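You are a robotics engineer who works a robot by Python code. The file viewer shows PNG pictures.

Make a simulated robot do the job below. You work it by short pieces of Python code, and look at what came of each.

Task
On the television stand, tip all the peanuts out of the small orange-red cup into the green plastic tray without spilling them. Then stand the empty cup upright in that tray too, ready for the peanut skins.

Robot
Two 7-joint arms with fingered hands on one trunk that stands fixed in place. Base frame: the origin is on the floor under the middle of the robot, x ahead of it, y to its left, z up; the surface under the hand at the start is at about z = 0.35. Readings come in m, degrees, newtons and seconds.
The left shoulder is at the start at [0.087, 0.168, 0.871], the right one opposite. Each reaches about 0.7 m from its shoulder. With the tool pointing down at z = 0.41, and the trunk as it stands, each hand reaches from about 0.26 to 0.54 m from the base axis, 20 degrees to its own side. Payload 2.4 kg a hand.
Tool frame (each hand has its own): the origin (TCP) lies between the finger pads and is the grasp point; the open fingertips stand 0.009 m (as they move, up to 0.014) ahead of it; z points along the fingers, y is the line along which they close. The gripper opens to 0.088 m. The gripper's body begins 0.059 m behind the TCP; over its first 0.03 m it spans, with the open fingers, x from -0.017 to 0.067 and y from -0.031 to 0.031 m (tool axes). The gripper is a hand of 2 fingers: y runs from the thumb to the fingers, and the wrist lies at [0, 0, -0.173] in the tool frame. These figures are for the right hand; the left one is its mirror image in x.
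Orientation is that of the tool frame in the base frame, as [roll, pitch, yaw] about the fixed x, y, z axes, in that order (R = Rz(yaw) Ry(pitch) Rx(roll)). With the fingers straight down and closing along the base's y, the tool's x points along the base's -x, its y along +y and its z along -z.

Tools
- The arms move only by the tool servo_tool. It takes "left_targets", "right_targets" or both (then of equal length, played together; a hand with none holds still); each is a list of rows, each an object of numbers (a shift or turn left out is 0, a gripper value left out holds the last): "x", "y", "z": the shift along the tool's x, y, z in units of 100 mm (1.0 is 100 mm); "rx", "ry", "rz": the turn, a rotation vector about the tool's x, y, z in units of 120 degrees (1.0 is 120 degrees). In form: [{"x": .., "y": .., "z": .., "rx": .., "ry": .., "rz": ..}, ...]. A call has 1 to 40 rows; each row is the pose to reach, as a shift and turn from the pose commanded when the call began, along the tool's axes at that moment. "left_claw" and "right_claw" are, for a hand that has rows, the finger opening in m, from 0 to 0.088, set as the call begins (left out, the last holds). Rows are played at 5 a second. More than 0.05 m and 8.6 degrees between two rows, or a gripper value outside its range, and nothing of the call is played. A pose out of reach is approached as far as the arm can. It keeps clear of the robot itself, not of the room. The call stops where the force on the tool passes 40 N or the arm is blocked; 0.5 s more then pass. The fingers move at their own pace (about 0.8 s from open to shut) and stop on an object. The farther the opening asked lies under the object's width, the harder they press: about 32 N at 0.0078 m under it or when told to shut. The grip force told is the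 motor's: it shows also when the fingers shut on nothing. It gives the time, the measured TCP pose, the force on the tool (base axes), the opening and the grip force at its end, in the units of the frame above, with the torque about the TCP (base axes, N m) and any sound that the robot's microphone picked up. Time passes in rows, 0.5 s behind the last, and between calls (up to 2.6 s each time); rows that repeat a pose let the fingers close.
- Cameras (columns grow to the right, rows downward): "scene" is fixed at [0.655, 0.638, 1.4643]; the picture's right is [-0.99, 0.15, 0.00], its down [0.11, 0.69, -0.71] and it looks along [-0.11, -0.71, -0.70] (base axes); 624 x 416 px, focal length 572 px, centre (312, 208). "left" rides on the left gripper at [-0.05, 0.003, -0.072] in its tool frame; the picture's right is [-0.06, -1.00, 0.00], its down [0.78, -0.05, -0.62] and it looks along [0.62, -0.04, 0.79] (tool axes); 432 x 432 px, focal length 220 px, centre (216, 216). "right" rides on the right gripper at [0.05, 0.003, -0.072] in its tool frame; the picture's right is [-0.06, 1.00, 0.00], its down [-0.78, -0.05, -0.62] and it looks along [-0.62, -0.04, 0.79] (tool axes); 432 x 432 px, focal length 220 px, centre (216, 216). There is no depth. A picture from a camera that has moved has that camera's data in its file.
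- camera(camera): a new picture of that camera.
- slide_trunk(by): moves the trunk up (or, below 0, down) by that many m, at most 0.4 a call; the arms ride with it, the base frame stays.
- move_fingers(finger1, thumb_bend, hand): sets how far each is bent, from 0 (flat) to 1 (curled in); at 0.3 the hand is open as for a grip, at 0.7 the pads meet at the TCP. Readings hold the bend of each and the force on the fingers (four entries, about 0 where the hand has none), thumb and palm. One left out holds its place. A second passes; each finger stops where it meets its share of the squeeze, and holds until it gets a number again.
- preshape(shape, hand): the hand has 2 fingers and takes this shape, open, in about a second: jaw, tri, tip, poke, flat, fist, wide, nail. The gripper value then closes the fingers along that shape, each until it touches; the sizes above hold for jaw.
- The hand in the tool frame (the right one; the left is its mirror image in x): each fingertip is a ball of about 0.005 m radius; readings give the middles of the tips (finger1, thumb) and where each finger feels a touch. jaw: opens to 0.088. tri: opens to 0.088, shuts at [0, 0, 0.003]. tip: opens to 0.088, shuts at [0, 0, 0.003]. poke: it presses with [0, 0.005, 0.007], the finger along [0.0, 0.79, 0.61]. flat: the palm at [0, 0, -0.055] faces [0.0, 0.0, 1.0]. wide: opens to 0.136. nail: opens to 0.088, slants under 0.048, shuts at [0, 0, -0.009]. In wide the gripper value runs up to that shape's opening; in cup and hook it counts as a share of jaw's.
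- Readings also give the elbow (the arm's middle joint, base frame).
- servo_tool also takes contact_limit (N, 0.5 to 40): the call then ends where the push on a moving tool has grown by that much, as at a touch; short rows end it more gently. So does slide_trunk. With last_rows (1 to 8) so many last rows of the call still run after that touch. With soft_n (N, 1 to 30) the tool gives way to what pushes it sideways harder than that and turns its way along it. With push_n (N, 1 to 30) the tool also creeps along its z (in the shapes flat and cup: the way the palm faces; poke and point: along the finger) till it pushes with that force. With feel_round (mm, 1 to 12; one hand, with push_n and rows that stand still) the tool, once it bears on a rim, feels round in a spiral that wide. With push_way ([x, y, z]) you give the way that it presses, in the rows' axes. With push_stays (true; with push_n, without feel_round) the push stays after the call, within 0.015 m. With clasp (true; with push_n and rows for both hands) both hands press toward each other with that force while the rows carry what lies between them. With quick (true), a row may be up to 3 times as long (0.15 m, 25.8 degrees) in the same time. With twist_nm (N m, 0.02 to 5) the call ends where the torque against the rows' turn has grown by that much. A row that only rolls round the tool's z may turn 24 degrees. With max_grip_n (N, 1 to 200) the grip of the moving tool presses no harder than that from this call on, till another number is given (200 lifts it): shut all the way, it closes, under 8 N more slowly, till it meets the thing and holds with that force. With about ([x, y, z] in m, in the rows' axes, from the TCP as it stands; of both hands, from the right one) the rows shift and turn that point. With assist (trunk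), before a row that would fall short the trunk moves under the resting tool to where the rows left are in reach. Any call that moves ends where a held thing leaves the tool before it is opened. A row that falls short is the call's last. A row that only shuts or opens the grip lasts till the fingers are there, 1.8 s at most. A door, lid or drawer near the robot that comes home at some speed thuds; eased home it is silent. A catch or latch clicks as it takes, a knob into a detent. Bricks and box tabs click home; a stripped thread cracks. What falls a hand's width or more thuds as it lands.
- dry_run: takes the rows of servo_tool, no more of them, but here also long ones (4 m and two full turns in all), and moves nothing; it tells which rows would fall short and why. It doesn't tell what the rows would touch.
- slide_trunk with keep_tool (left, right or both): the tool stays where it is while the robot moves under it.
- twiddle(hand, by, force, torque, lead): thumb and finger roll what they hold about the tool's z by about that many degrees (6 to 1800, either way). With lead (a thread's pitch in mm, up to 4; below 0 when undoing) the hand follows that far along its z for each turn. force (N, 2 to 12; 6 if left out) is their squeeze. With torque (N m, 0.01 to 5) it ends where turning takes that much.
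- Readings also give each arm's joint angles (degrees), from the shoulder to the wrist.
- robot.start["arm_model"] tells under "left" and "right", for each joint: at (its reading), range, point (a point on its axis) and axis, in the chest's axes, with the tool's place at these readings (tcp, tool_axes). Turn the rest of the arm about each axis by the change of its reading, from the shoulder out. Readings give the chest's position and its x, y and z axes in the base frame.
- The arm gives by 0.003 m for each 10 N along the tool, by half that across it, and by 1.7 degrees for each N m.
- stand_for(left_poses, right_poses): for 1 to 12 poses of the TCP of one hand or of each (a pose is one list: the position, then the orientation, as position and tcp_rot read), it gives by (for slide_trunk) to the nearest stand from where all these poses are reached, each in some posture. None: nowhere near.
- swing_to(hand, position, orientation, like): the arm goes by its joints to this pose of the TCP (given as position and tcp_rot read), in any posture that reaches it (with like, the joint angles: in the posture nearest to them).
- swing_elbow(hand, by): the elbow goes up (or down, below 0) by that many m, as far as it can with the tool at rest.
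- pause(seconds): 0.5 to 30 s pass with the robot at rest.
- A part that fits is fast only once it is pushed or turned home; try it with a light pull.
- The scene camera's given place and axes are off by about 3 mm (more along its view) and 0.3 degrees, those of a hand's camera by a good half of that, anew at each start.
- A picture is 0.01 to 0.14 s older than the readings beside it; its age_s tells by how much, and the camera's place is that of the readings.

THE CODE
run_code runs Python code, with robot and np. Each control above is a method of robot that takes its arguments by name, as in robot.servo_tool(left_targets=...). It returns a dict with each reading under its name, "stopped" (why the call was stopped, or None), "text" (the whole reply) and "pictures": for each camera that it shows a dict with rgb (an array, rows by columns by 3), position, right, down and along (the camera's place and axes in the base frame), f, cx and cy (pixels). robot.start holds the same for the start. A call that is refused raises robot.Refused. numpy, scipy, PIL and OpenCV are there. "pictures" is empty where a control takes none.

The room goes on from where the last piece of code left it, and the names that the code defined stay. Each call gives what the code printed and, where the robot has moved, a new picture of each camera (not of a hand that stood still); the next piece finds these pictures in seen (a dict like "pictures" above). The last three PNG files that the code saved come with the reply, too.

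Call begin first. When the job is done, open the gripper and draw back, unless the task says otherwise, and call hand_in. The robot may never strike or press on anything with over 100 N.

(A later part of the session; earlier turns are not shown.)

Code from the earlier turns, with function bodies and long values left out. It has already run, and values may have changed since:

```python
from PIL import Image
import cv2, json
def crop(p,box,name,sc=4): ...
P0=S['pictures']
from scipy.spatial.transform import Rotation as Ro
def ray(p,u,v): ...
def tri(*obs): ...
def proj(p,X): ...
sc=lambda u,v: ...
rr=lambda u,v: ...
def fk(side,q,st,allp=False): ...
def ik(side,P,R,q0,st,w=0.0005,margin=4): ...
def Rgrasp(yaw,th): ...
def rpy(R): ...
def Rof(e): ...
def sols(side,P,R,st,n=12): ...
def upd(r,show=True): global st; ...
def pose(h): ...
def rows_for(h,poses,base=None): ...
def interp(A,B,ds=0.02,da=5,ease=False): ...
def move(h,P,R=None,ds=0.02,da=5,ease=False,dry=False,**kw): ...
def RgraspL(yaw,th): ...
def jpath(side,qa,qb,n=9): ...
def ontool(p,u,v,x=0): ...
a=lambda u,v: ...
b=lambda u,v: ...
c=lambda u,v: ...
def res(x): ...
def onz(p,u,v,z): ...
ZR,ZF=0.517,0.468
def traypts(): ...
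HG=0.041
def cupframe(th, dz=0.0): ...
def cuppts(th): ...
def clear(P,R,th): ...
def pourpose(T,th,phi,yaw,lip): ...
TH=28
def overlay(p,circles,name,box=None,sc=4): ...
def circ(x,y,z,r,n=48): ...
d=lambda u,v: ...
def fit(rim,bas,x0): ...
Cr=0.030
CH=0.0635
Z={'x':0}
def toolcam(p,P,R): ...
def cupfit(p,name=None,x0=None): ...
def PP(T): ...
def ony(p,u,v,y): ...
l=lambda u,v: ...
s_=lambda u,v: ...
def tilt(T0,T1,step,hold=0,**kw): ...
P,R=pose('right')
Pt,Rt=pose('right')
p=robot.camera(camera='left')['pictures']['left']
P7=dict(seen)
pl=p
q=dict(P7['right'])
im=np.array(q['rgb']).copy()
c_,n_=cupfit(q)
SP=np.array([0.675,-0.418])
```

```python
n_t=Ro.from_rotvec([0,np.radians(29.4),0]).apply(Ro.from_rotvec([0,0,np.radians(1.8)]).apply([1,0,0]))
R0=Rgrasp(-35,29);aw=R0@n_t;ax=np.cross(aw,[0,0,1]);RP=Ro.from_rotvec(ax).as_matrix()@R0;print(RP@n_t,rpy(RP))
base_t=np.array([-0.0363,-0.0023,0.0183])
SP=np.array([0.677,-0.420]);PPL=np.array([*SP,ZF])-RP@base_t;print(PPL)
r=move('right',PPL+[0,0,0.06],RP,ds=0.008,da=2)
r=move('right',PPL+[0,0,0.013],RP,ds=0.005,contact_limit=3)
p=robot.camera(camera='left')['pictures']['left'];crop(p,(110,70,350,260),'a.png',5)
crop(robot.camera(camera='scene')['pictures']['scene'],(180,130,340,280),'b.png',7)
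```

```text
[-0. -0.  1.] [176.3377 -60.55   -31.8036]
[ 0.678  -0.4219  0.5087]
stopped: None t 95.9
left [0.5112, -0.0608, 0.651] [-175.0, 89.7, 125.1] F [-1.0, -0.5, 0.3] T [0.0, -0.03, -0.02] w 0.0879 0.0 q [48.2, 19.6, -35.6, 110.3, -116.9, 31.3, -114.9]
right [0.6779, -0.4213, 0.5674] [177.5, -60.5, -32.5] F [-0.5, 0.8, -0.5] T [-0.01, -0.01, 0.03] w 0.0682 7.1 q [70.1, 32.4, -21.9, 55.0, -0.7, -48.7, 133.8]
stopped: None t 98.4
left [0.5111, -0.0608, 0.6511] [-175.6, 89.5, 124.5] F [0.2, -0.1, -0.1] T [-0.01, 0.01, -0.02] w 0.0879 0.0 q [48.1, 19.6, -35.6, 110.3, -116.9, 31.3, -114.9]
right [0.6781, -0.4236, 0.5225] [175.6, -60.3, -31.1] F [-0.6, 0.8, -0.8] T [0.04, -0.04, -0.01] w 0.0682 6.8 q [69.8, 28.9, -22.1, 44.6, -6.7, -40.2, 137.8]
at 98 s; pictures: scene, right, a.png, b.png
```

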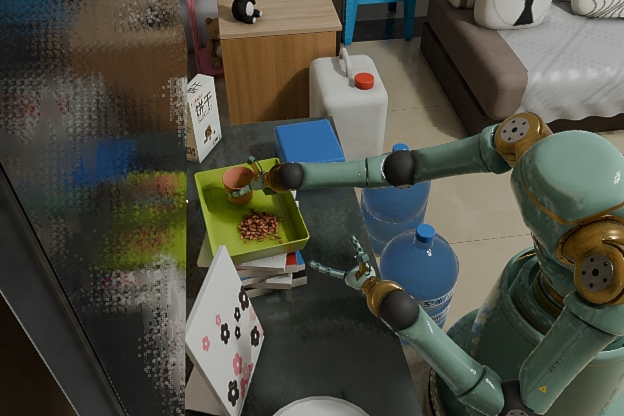

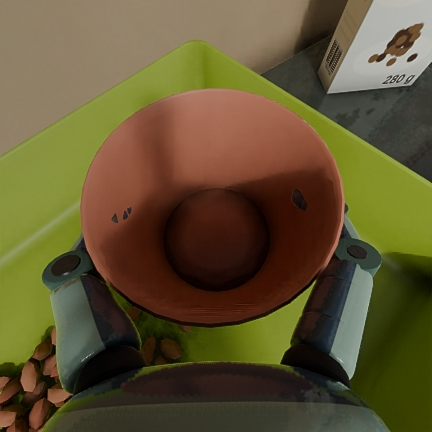

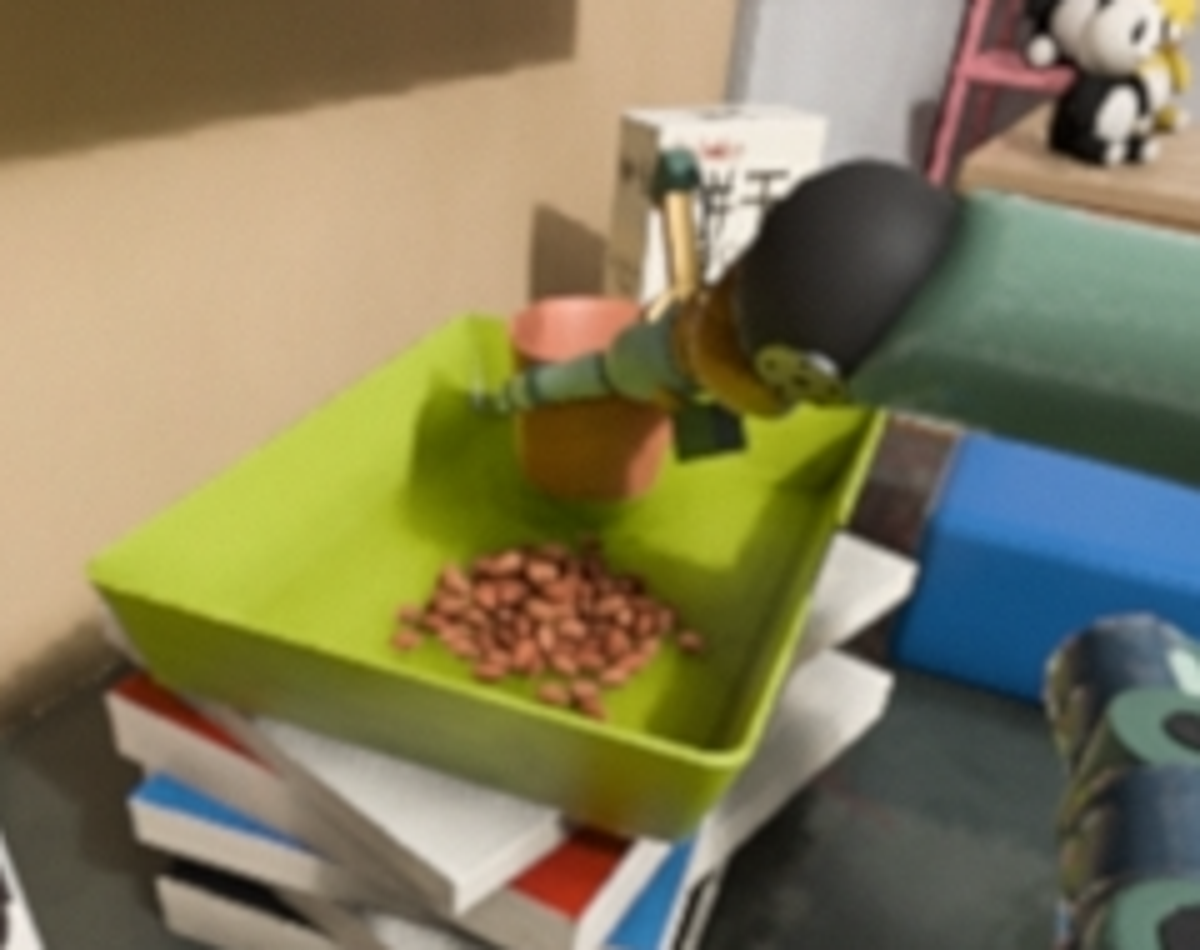

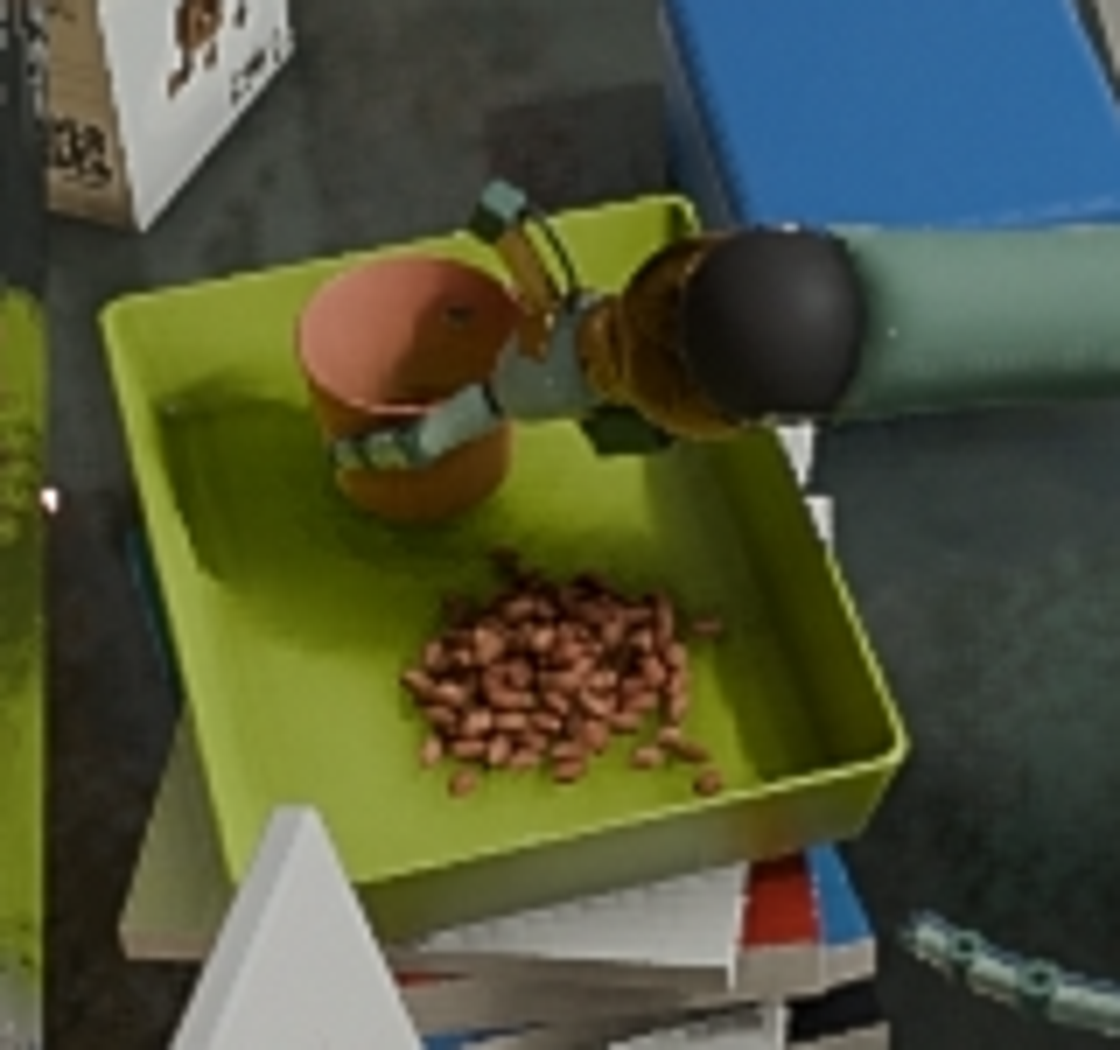

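```python
r0=robot.pause(seconds=1.5);print('free',r0.get('right_mean force'))
r=move('right',PPL+[0,0,-0.010],RP,ds=0.0008,contact_limit=1.5)
r1=robot.pause(seconds=1.5);upd(r1);print('now',r1.get('right_mean force'),r1['right_touch'])
p=robot.camera(camera='left')['pictures']['left'];crop(p,(110,70,350,260),'a.png',5)
```

```text
free [-0.09, -0.16, -0.37]
stopped: stopped in row 22 (right hand): the force on the tool changed by as much as was asked; the commanded pose now lies on the row's line, as far along as the tool got t 104.7
left [0.5111, -0.0607, 0.6511] [-174.6, 89.6, 125.6] F [0.9, 0.0, 0.2] T [-0.02, 0.02, 0.03] w 0.0879 0.1 q [48.2, 19.6, -35.6, 110.2, -116.9, 31.3, -114.9]
right [0.6772, -0.4214, 0.5057] [176.2, -60.6, -31.7] F [-0.1, -0.3, 1.2] T [0.03, 0.01, 0.01] w 0.0681 7.2 q [69.5, 27.7, -21.9, 41.4, -9.3, -37.0, 140.3]
stopped: None t 106.2
left [0.5111, -0.0607, 0.6511] [-174.9, 89.5, 125.1] F [-0.4, 0.5, 0.0] T [0.01, -0.02, 0.01] w 0.0879 0.0 q [48.2, 19.6, -35.6, 110.2, -116.9, 31.3, -114.9]
right [0.6771, -0.4214, 0.5057] [176.2, -60.6, -31.7] F [0.1, -0.4, 1.0] T [0.07, -0.06, -0.01] w 0.0681 6.8 q [69.5, 27.7, -21.9, 41.4, -9.3, -37.0, 140.3]
now [0.49, 0.04, 1.13] [[-0.0001, 0.036, 0.0005], [0.0002, -0.038, 0.0009]]
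at 106 s; pictures: scene, right, a.png
```

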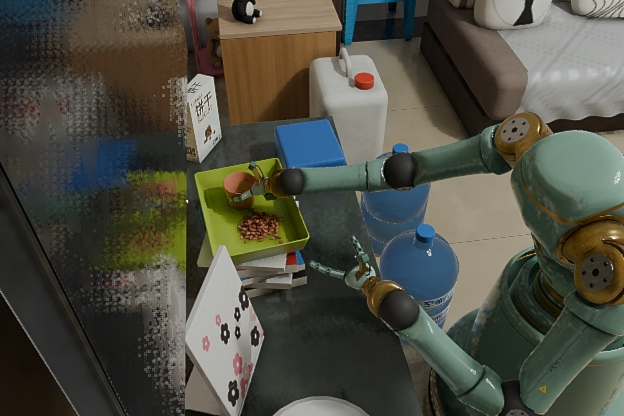

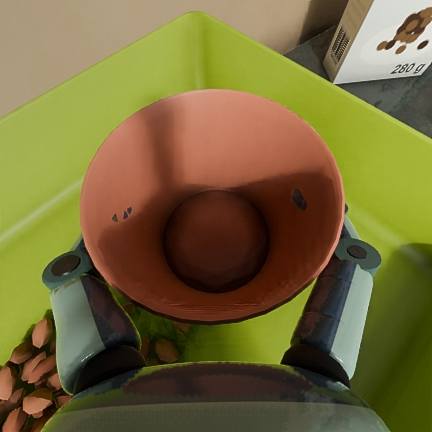

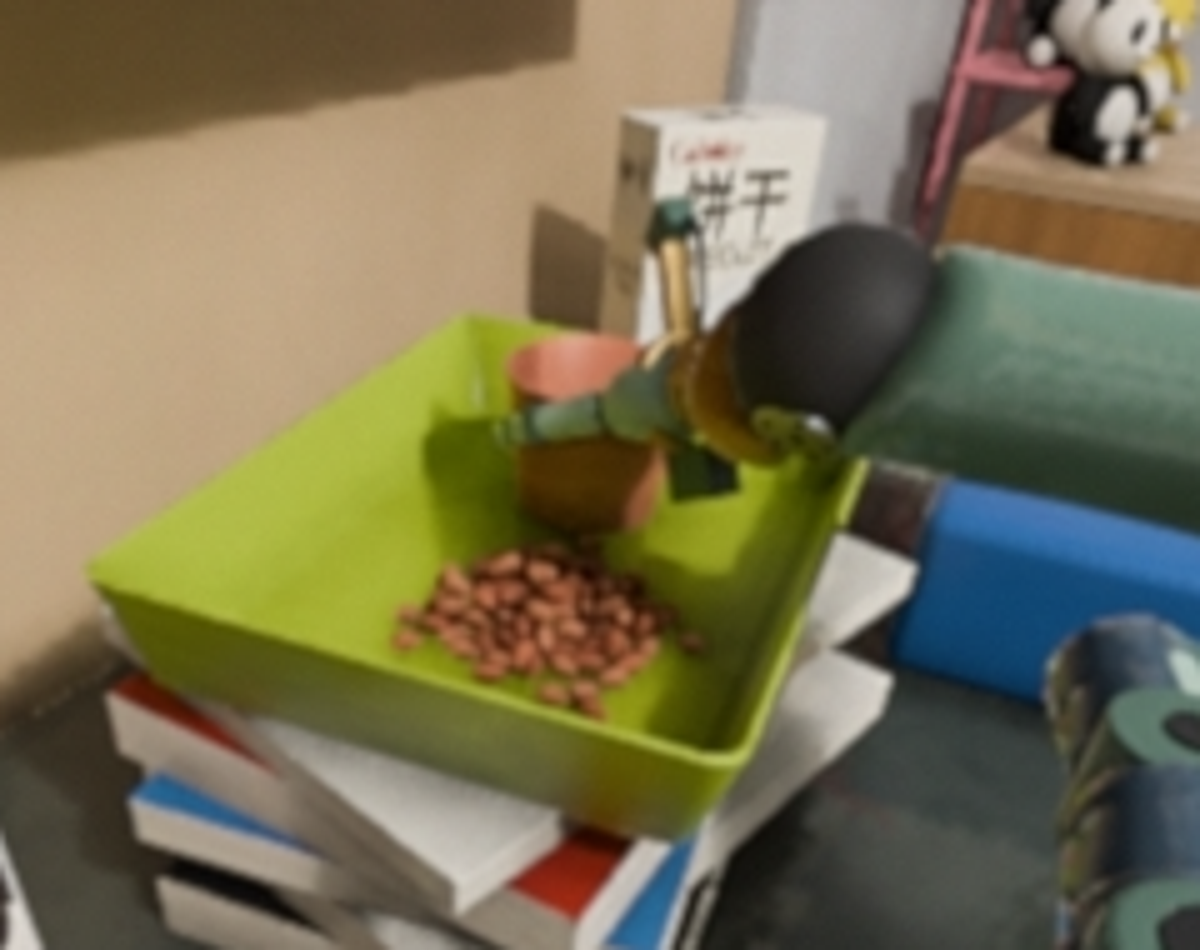

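```python
r=upd(robot.servo_tool(right_targets=[Z]*4,right_claw=0.082))
r=upd(robot.servo_tool(right_targets=[Z]*4,right_claw=0.104))
print(r['right_finger forces'],r['right_fingertips'])
```

```text
stopped: None t 107.8
left [0.5111, -0.0607, 0.6511] [-175.4, 89.6, 124.8] F [0.9, -0.5, -0.3] T [0.0, -0.04, 0.0] w 0.0879 0.1 q [48.2, 19.6, -35.6, 110.3, -116.9, 31.3, -114.9]
right [0.6771, -0.4215, 0.5054] [176.1, -60.6, -31.5] F [0.2, 0.8, -0.8] T [-0.01, 0.01, 0.0] w 0.0823 0.0 q [69.4, 27.7, -21.9, 41.4, -9.4, -37.0, 140.3]
stopped: None t 109.4
left [0.5111, -0.0607, 0.6511] [-175.4, 89.6, 124.9] F [0.4, -0.1, -0.2] T [-0.03, -0.01, -0.01] w 0.0879 0.1 q [48.2, 19.6, -35.6, 110.3, -116.9, 31.3, -114.9]
right [0.6771, -0.4215, 0.5054] [176.1, -60.6, -31.5] F [0.3, -0.5, -0.5] T [0.02, 0.01, 0.03] w 0.1051 0.1 q [69.4, 27.7, -21.9, 41.4, -9.4, -37.0, 140.3]
[0.1, 0.1, 0.1, 0.1, 0.0, 0.1] [[0.0001, 0.0572, -0.0012], [-0.001, -0.0577, -0.0019]]
at 109 s; pictures: scene, right
```

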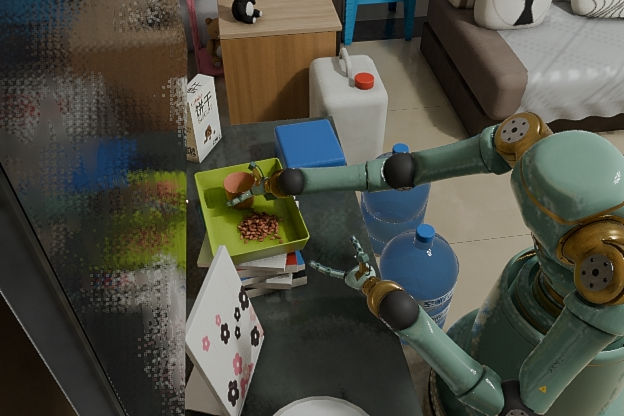

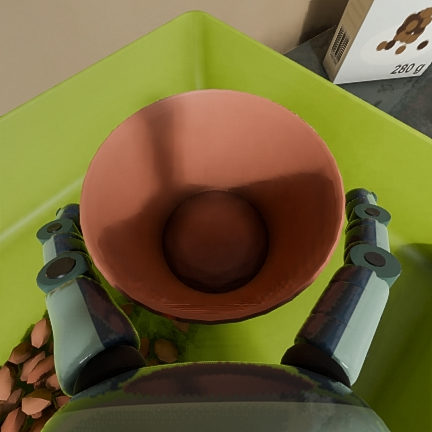

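```python
P,R=pose('right');hd=np.array([R[0,2],R[1,2],0]);hd/=np.linalg.norm(hd)
r=move('right',P-hd*0.045+[0,0,0.055],R,ds=0.005,contact_limit=3)
r=move('right',[0.56,-0.345,0.66],Rgrasp(0,35),ds=0.015,da=4,ease=True)
p=robot.camera(camera='left')['pictures']['left'];crop(p,(110,70,350,260),'a.png',5)
p=robot.camera(camera='right')['pictures']['right'];crop(p,(0,0,432,432),'b.png',3)
```

```text
stopped: None t 112.9
left [0.5111, -0.0608, 0.6511] [-175.7, 89.6, 124.5] F [0.8, 0.0, 0.4] T [0.03, -0.03, 0.01] w 0.0879 0.0 q [48.2, 19.6, -35.6, 110.2, -116.8, 31.3, -114.9]
right [0.6402, -0.3939, 0.5613] [176.1, -60.6, -31.5] F [-0.7, -0.4, 0.7] T [-0.02, 0.01, 0.01] w 0.1051 0.0 q [58.0, 34.1, -17.8, 75.0, -3.9, -59.0, 137.0]
stopped: None t 116.4
left [0.5111, -0.0609, 0.6511] [-177.0, 89.6, 123.0] F [0.4, 0.6, -0.6] T [0.03, -0.01, 0.02] w 0.0879 0.1 q [48.2, 19.6, -35.7, 110.1, -116.7, 31.2, -115.1]
right [0.5596, -0.3467, 0.6613] [179.9, -55.0, -0.1] F [0.8, 0.8, 0.3] T [-0.02, -0.01, -0.02] w 0.1051 0.0 q [45.5, 61.2, -7.6, 107.5, 49.3, -62.7, 111.5]
at 116 s; pictures: scene, right, a.png, b.png
```

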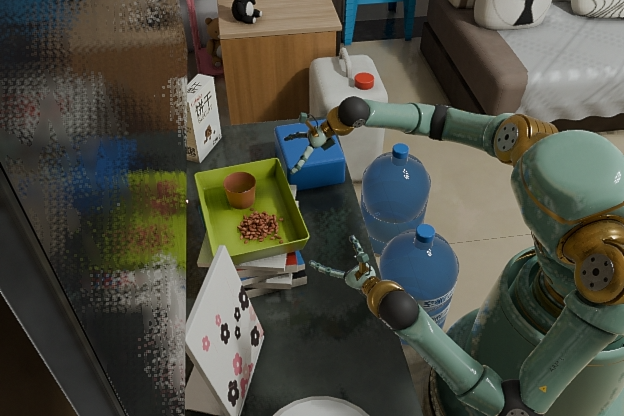

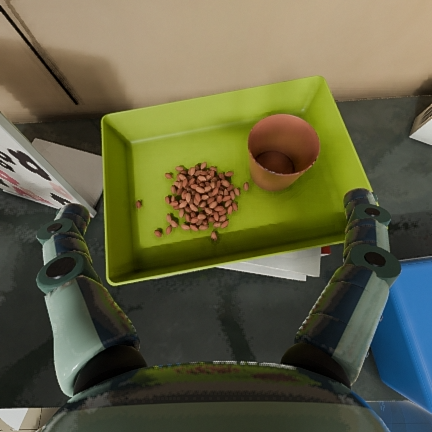

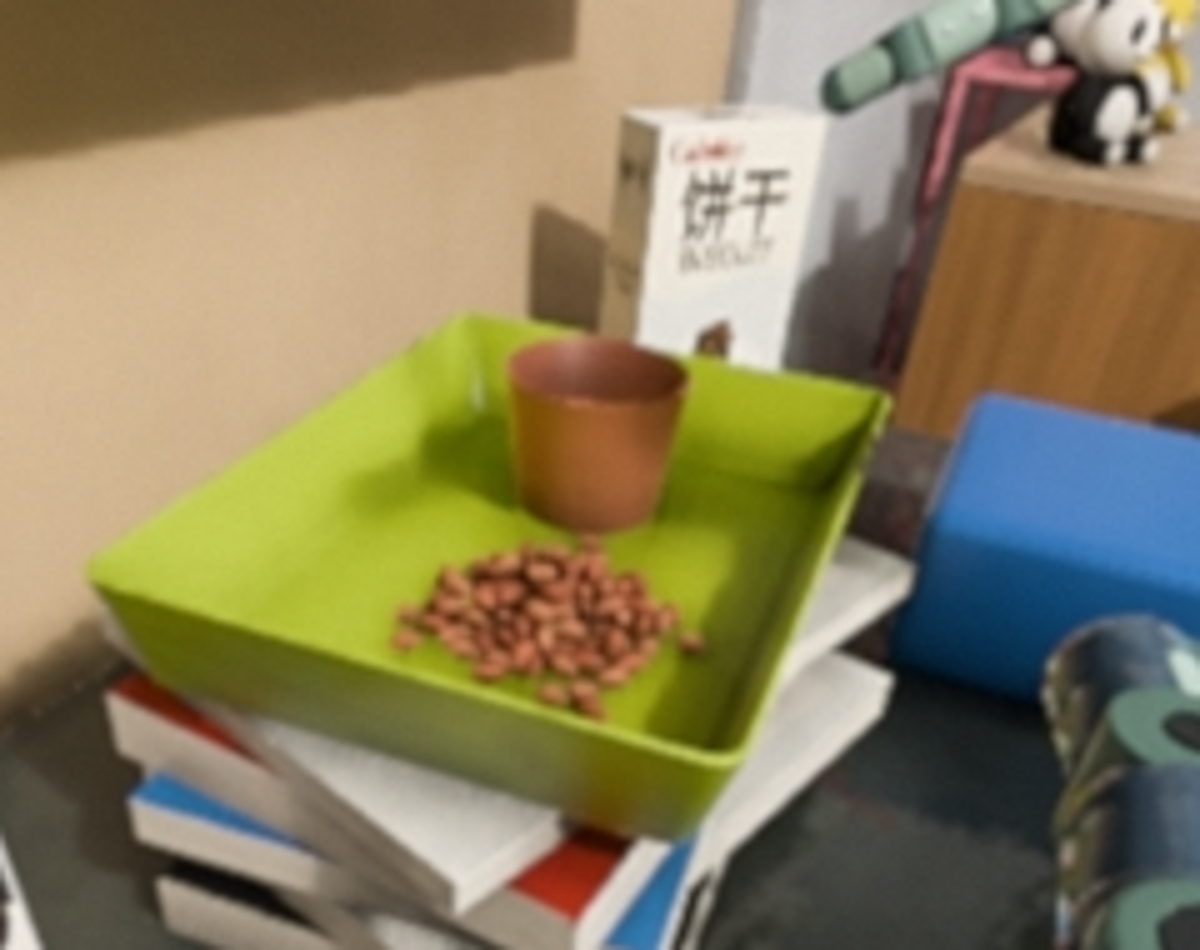

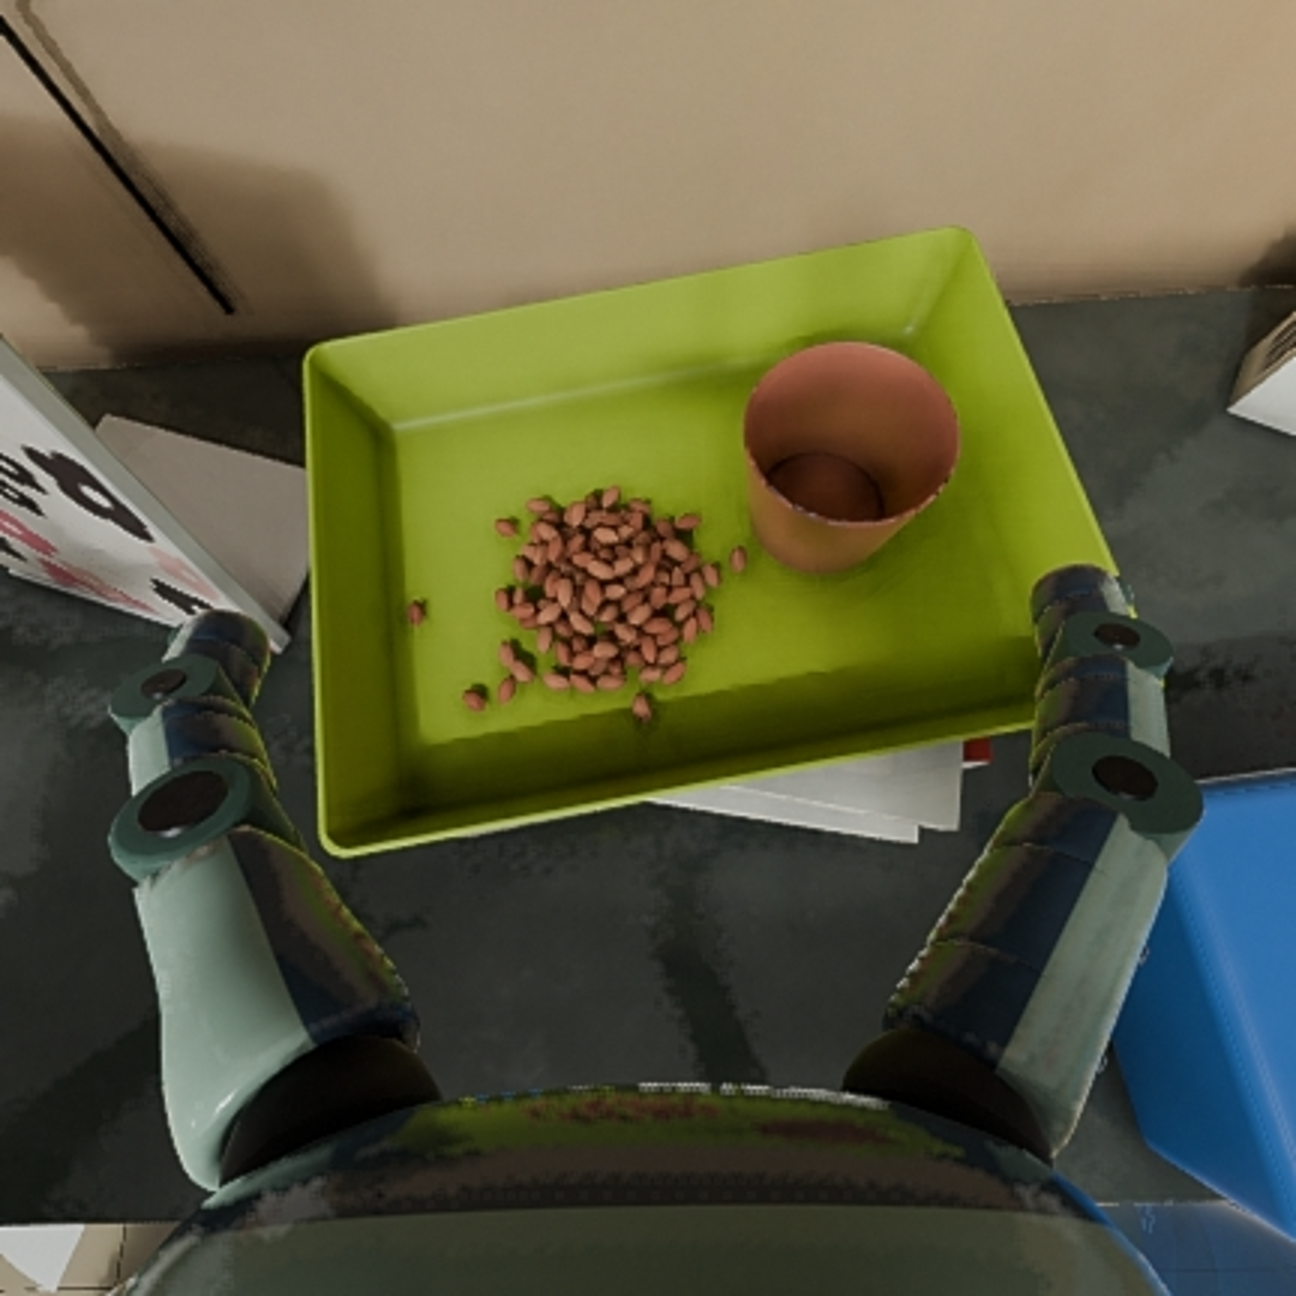

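```python
r=move('right',[0.47,-0.35,0.72],Rgrasp(0,25),ds=0.02,da=4,ease=True)
r=move('left',[0.43,0.15,0.73],RgraspL(-45,15),ds=0.02,da=4,ease=True)
robot.pause(seconds=2)
p=robot.camera(camera='scene')['pictures']['scene']
A_=np.asarray(P0['scene']['rgb']).astype(np.uint8)[60:416,170:430];B_=np.asarray(p['rgb']).astype(np.uint8)[60:416,170:430]
Image.fromarray(np.hstack([A_,B_])).resize((520*3,356*3),Image.BICUBIC).save('a.png')
```

```text
stopped: None t 118.7
left [0.511, -0.061, 0.6511] [-177.0, 89.6, 123.3] F [-0.5, 0.0, -0.4] T [-0.01, 0.01, 0.0] w 0.0879 0.1 q [48.2, 19.6, -35.7, 110.0, -116.6, 31.2, -115.2]
right [0.4718, -0.3506, 0.7199] [-179.7, -64.9, -0.5] F [-0.7, -0.4, 1.3] T [0.01, -0.01, -0.03] w 0.1051 0.1 q [12.2, 59.4, 34.3, 129.8, 54.0, -65.0, 111.7]
stopped: None t 123.0
left [0.4291, 0.1494, 0.7297] [-179.1, 75.1, 135.7] F [-0.3, 0.1, 0.3] T [-0.01, -0.01, 0.01] w 0.0879 0.1 q [23.9, 55.8, 13.2, 141.9, -101.1, 50.5, -90.5]
right [0.471, -0.3487, 0.7195] [-179.7, -64.9, -0.5] F [0.8, 0.2, 0.5] T [0.03, 0.0, 0.0] w 0.1051 0.1 q [12.4, 59.5, 34.1, 129.7, 54.0, -64.9, 111.7]
at 125 s; pictures: scene, right, left, a.png
```

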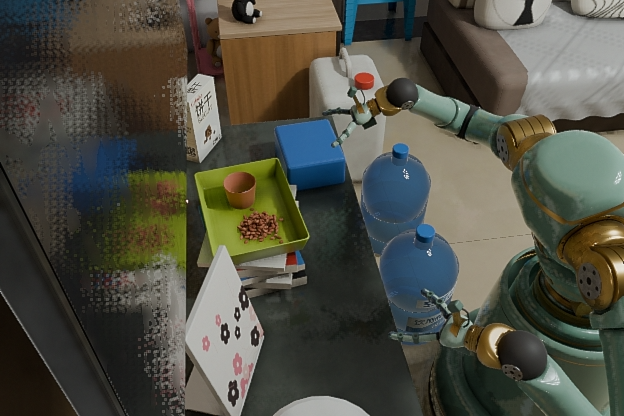

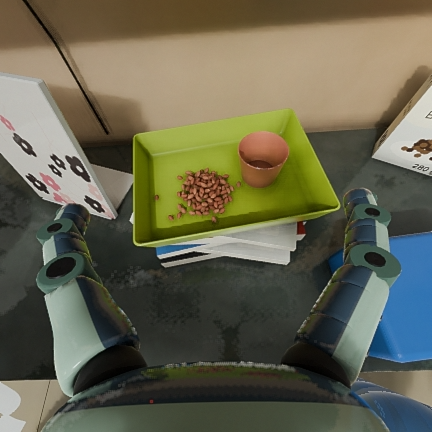

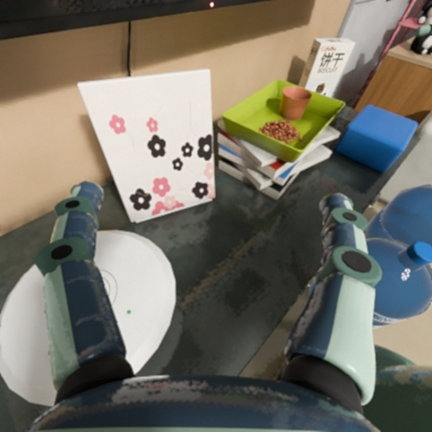

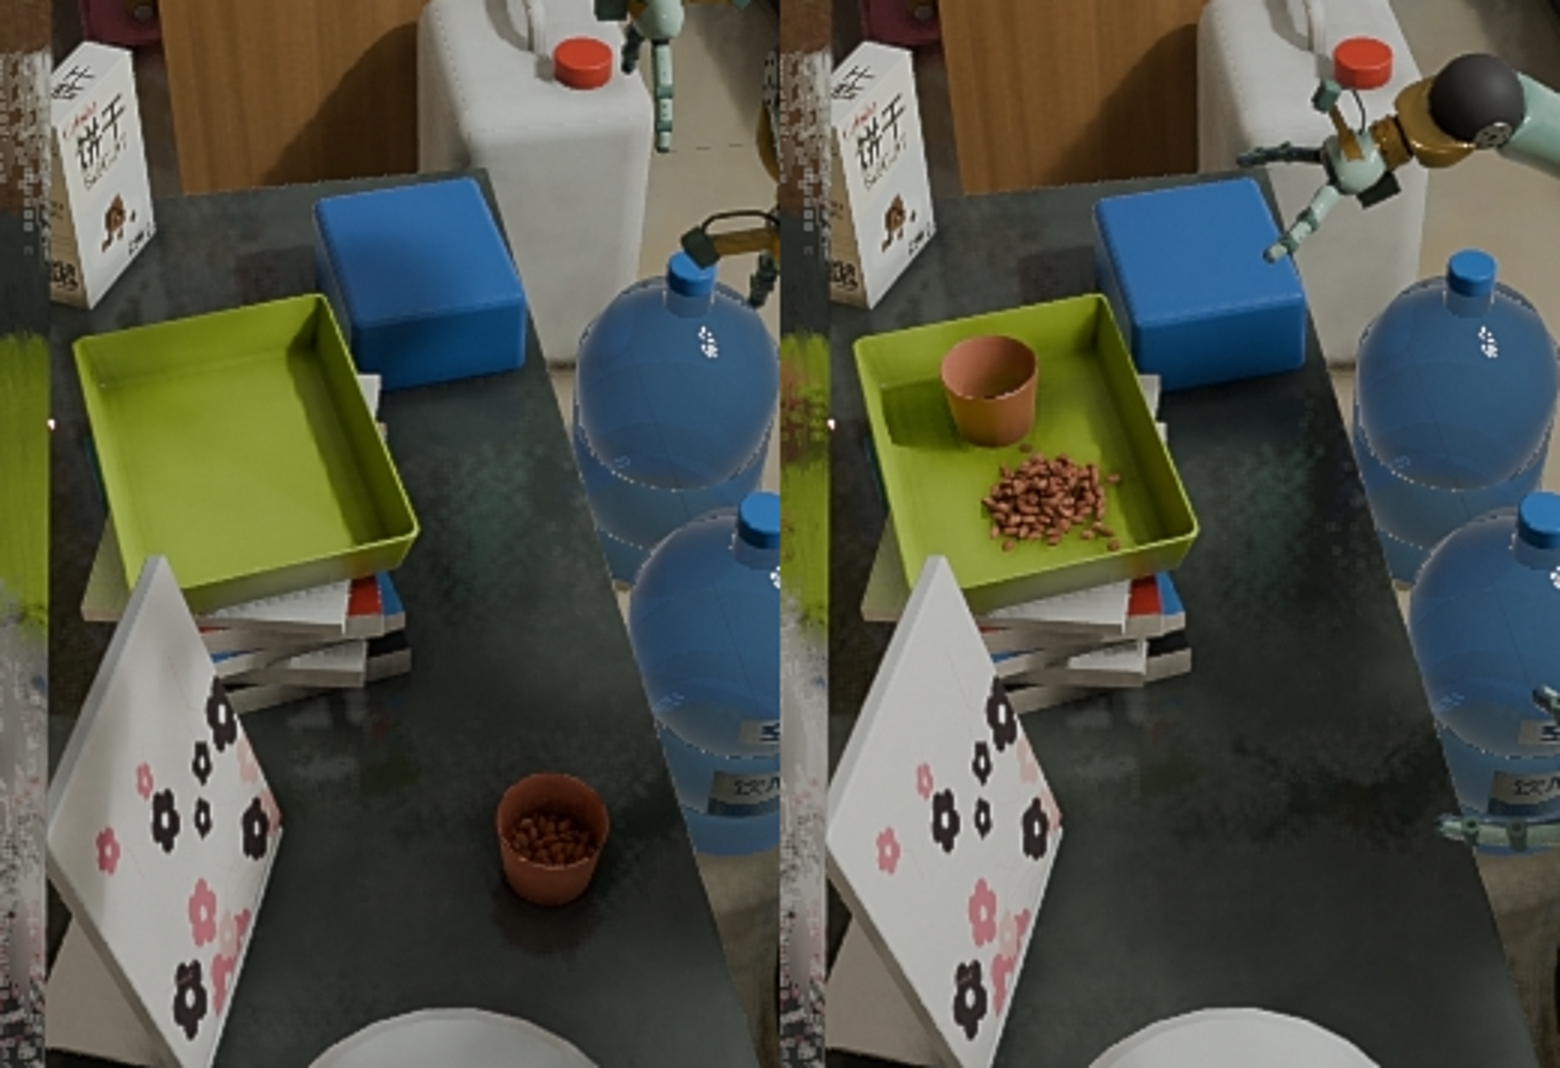

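Request:
hand_in()

```text
Handed in.
```

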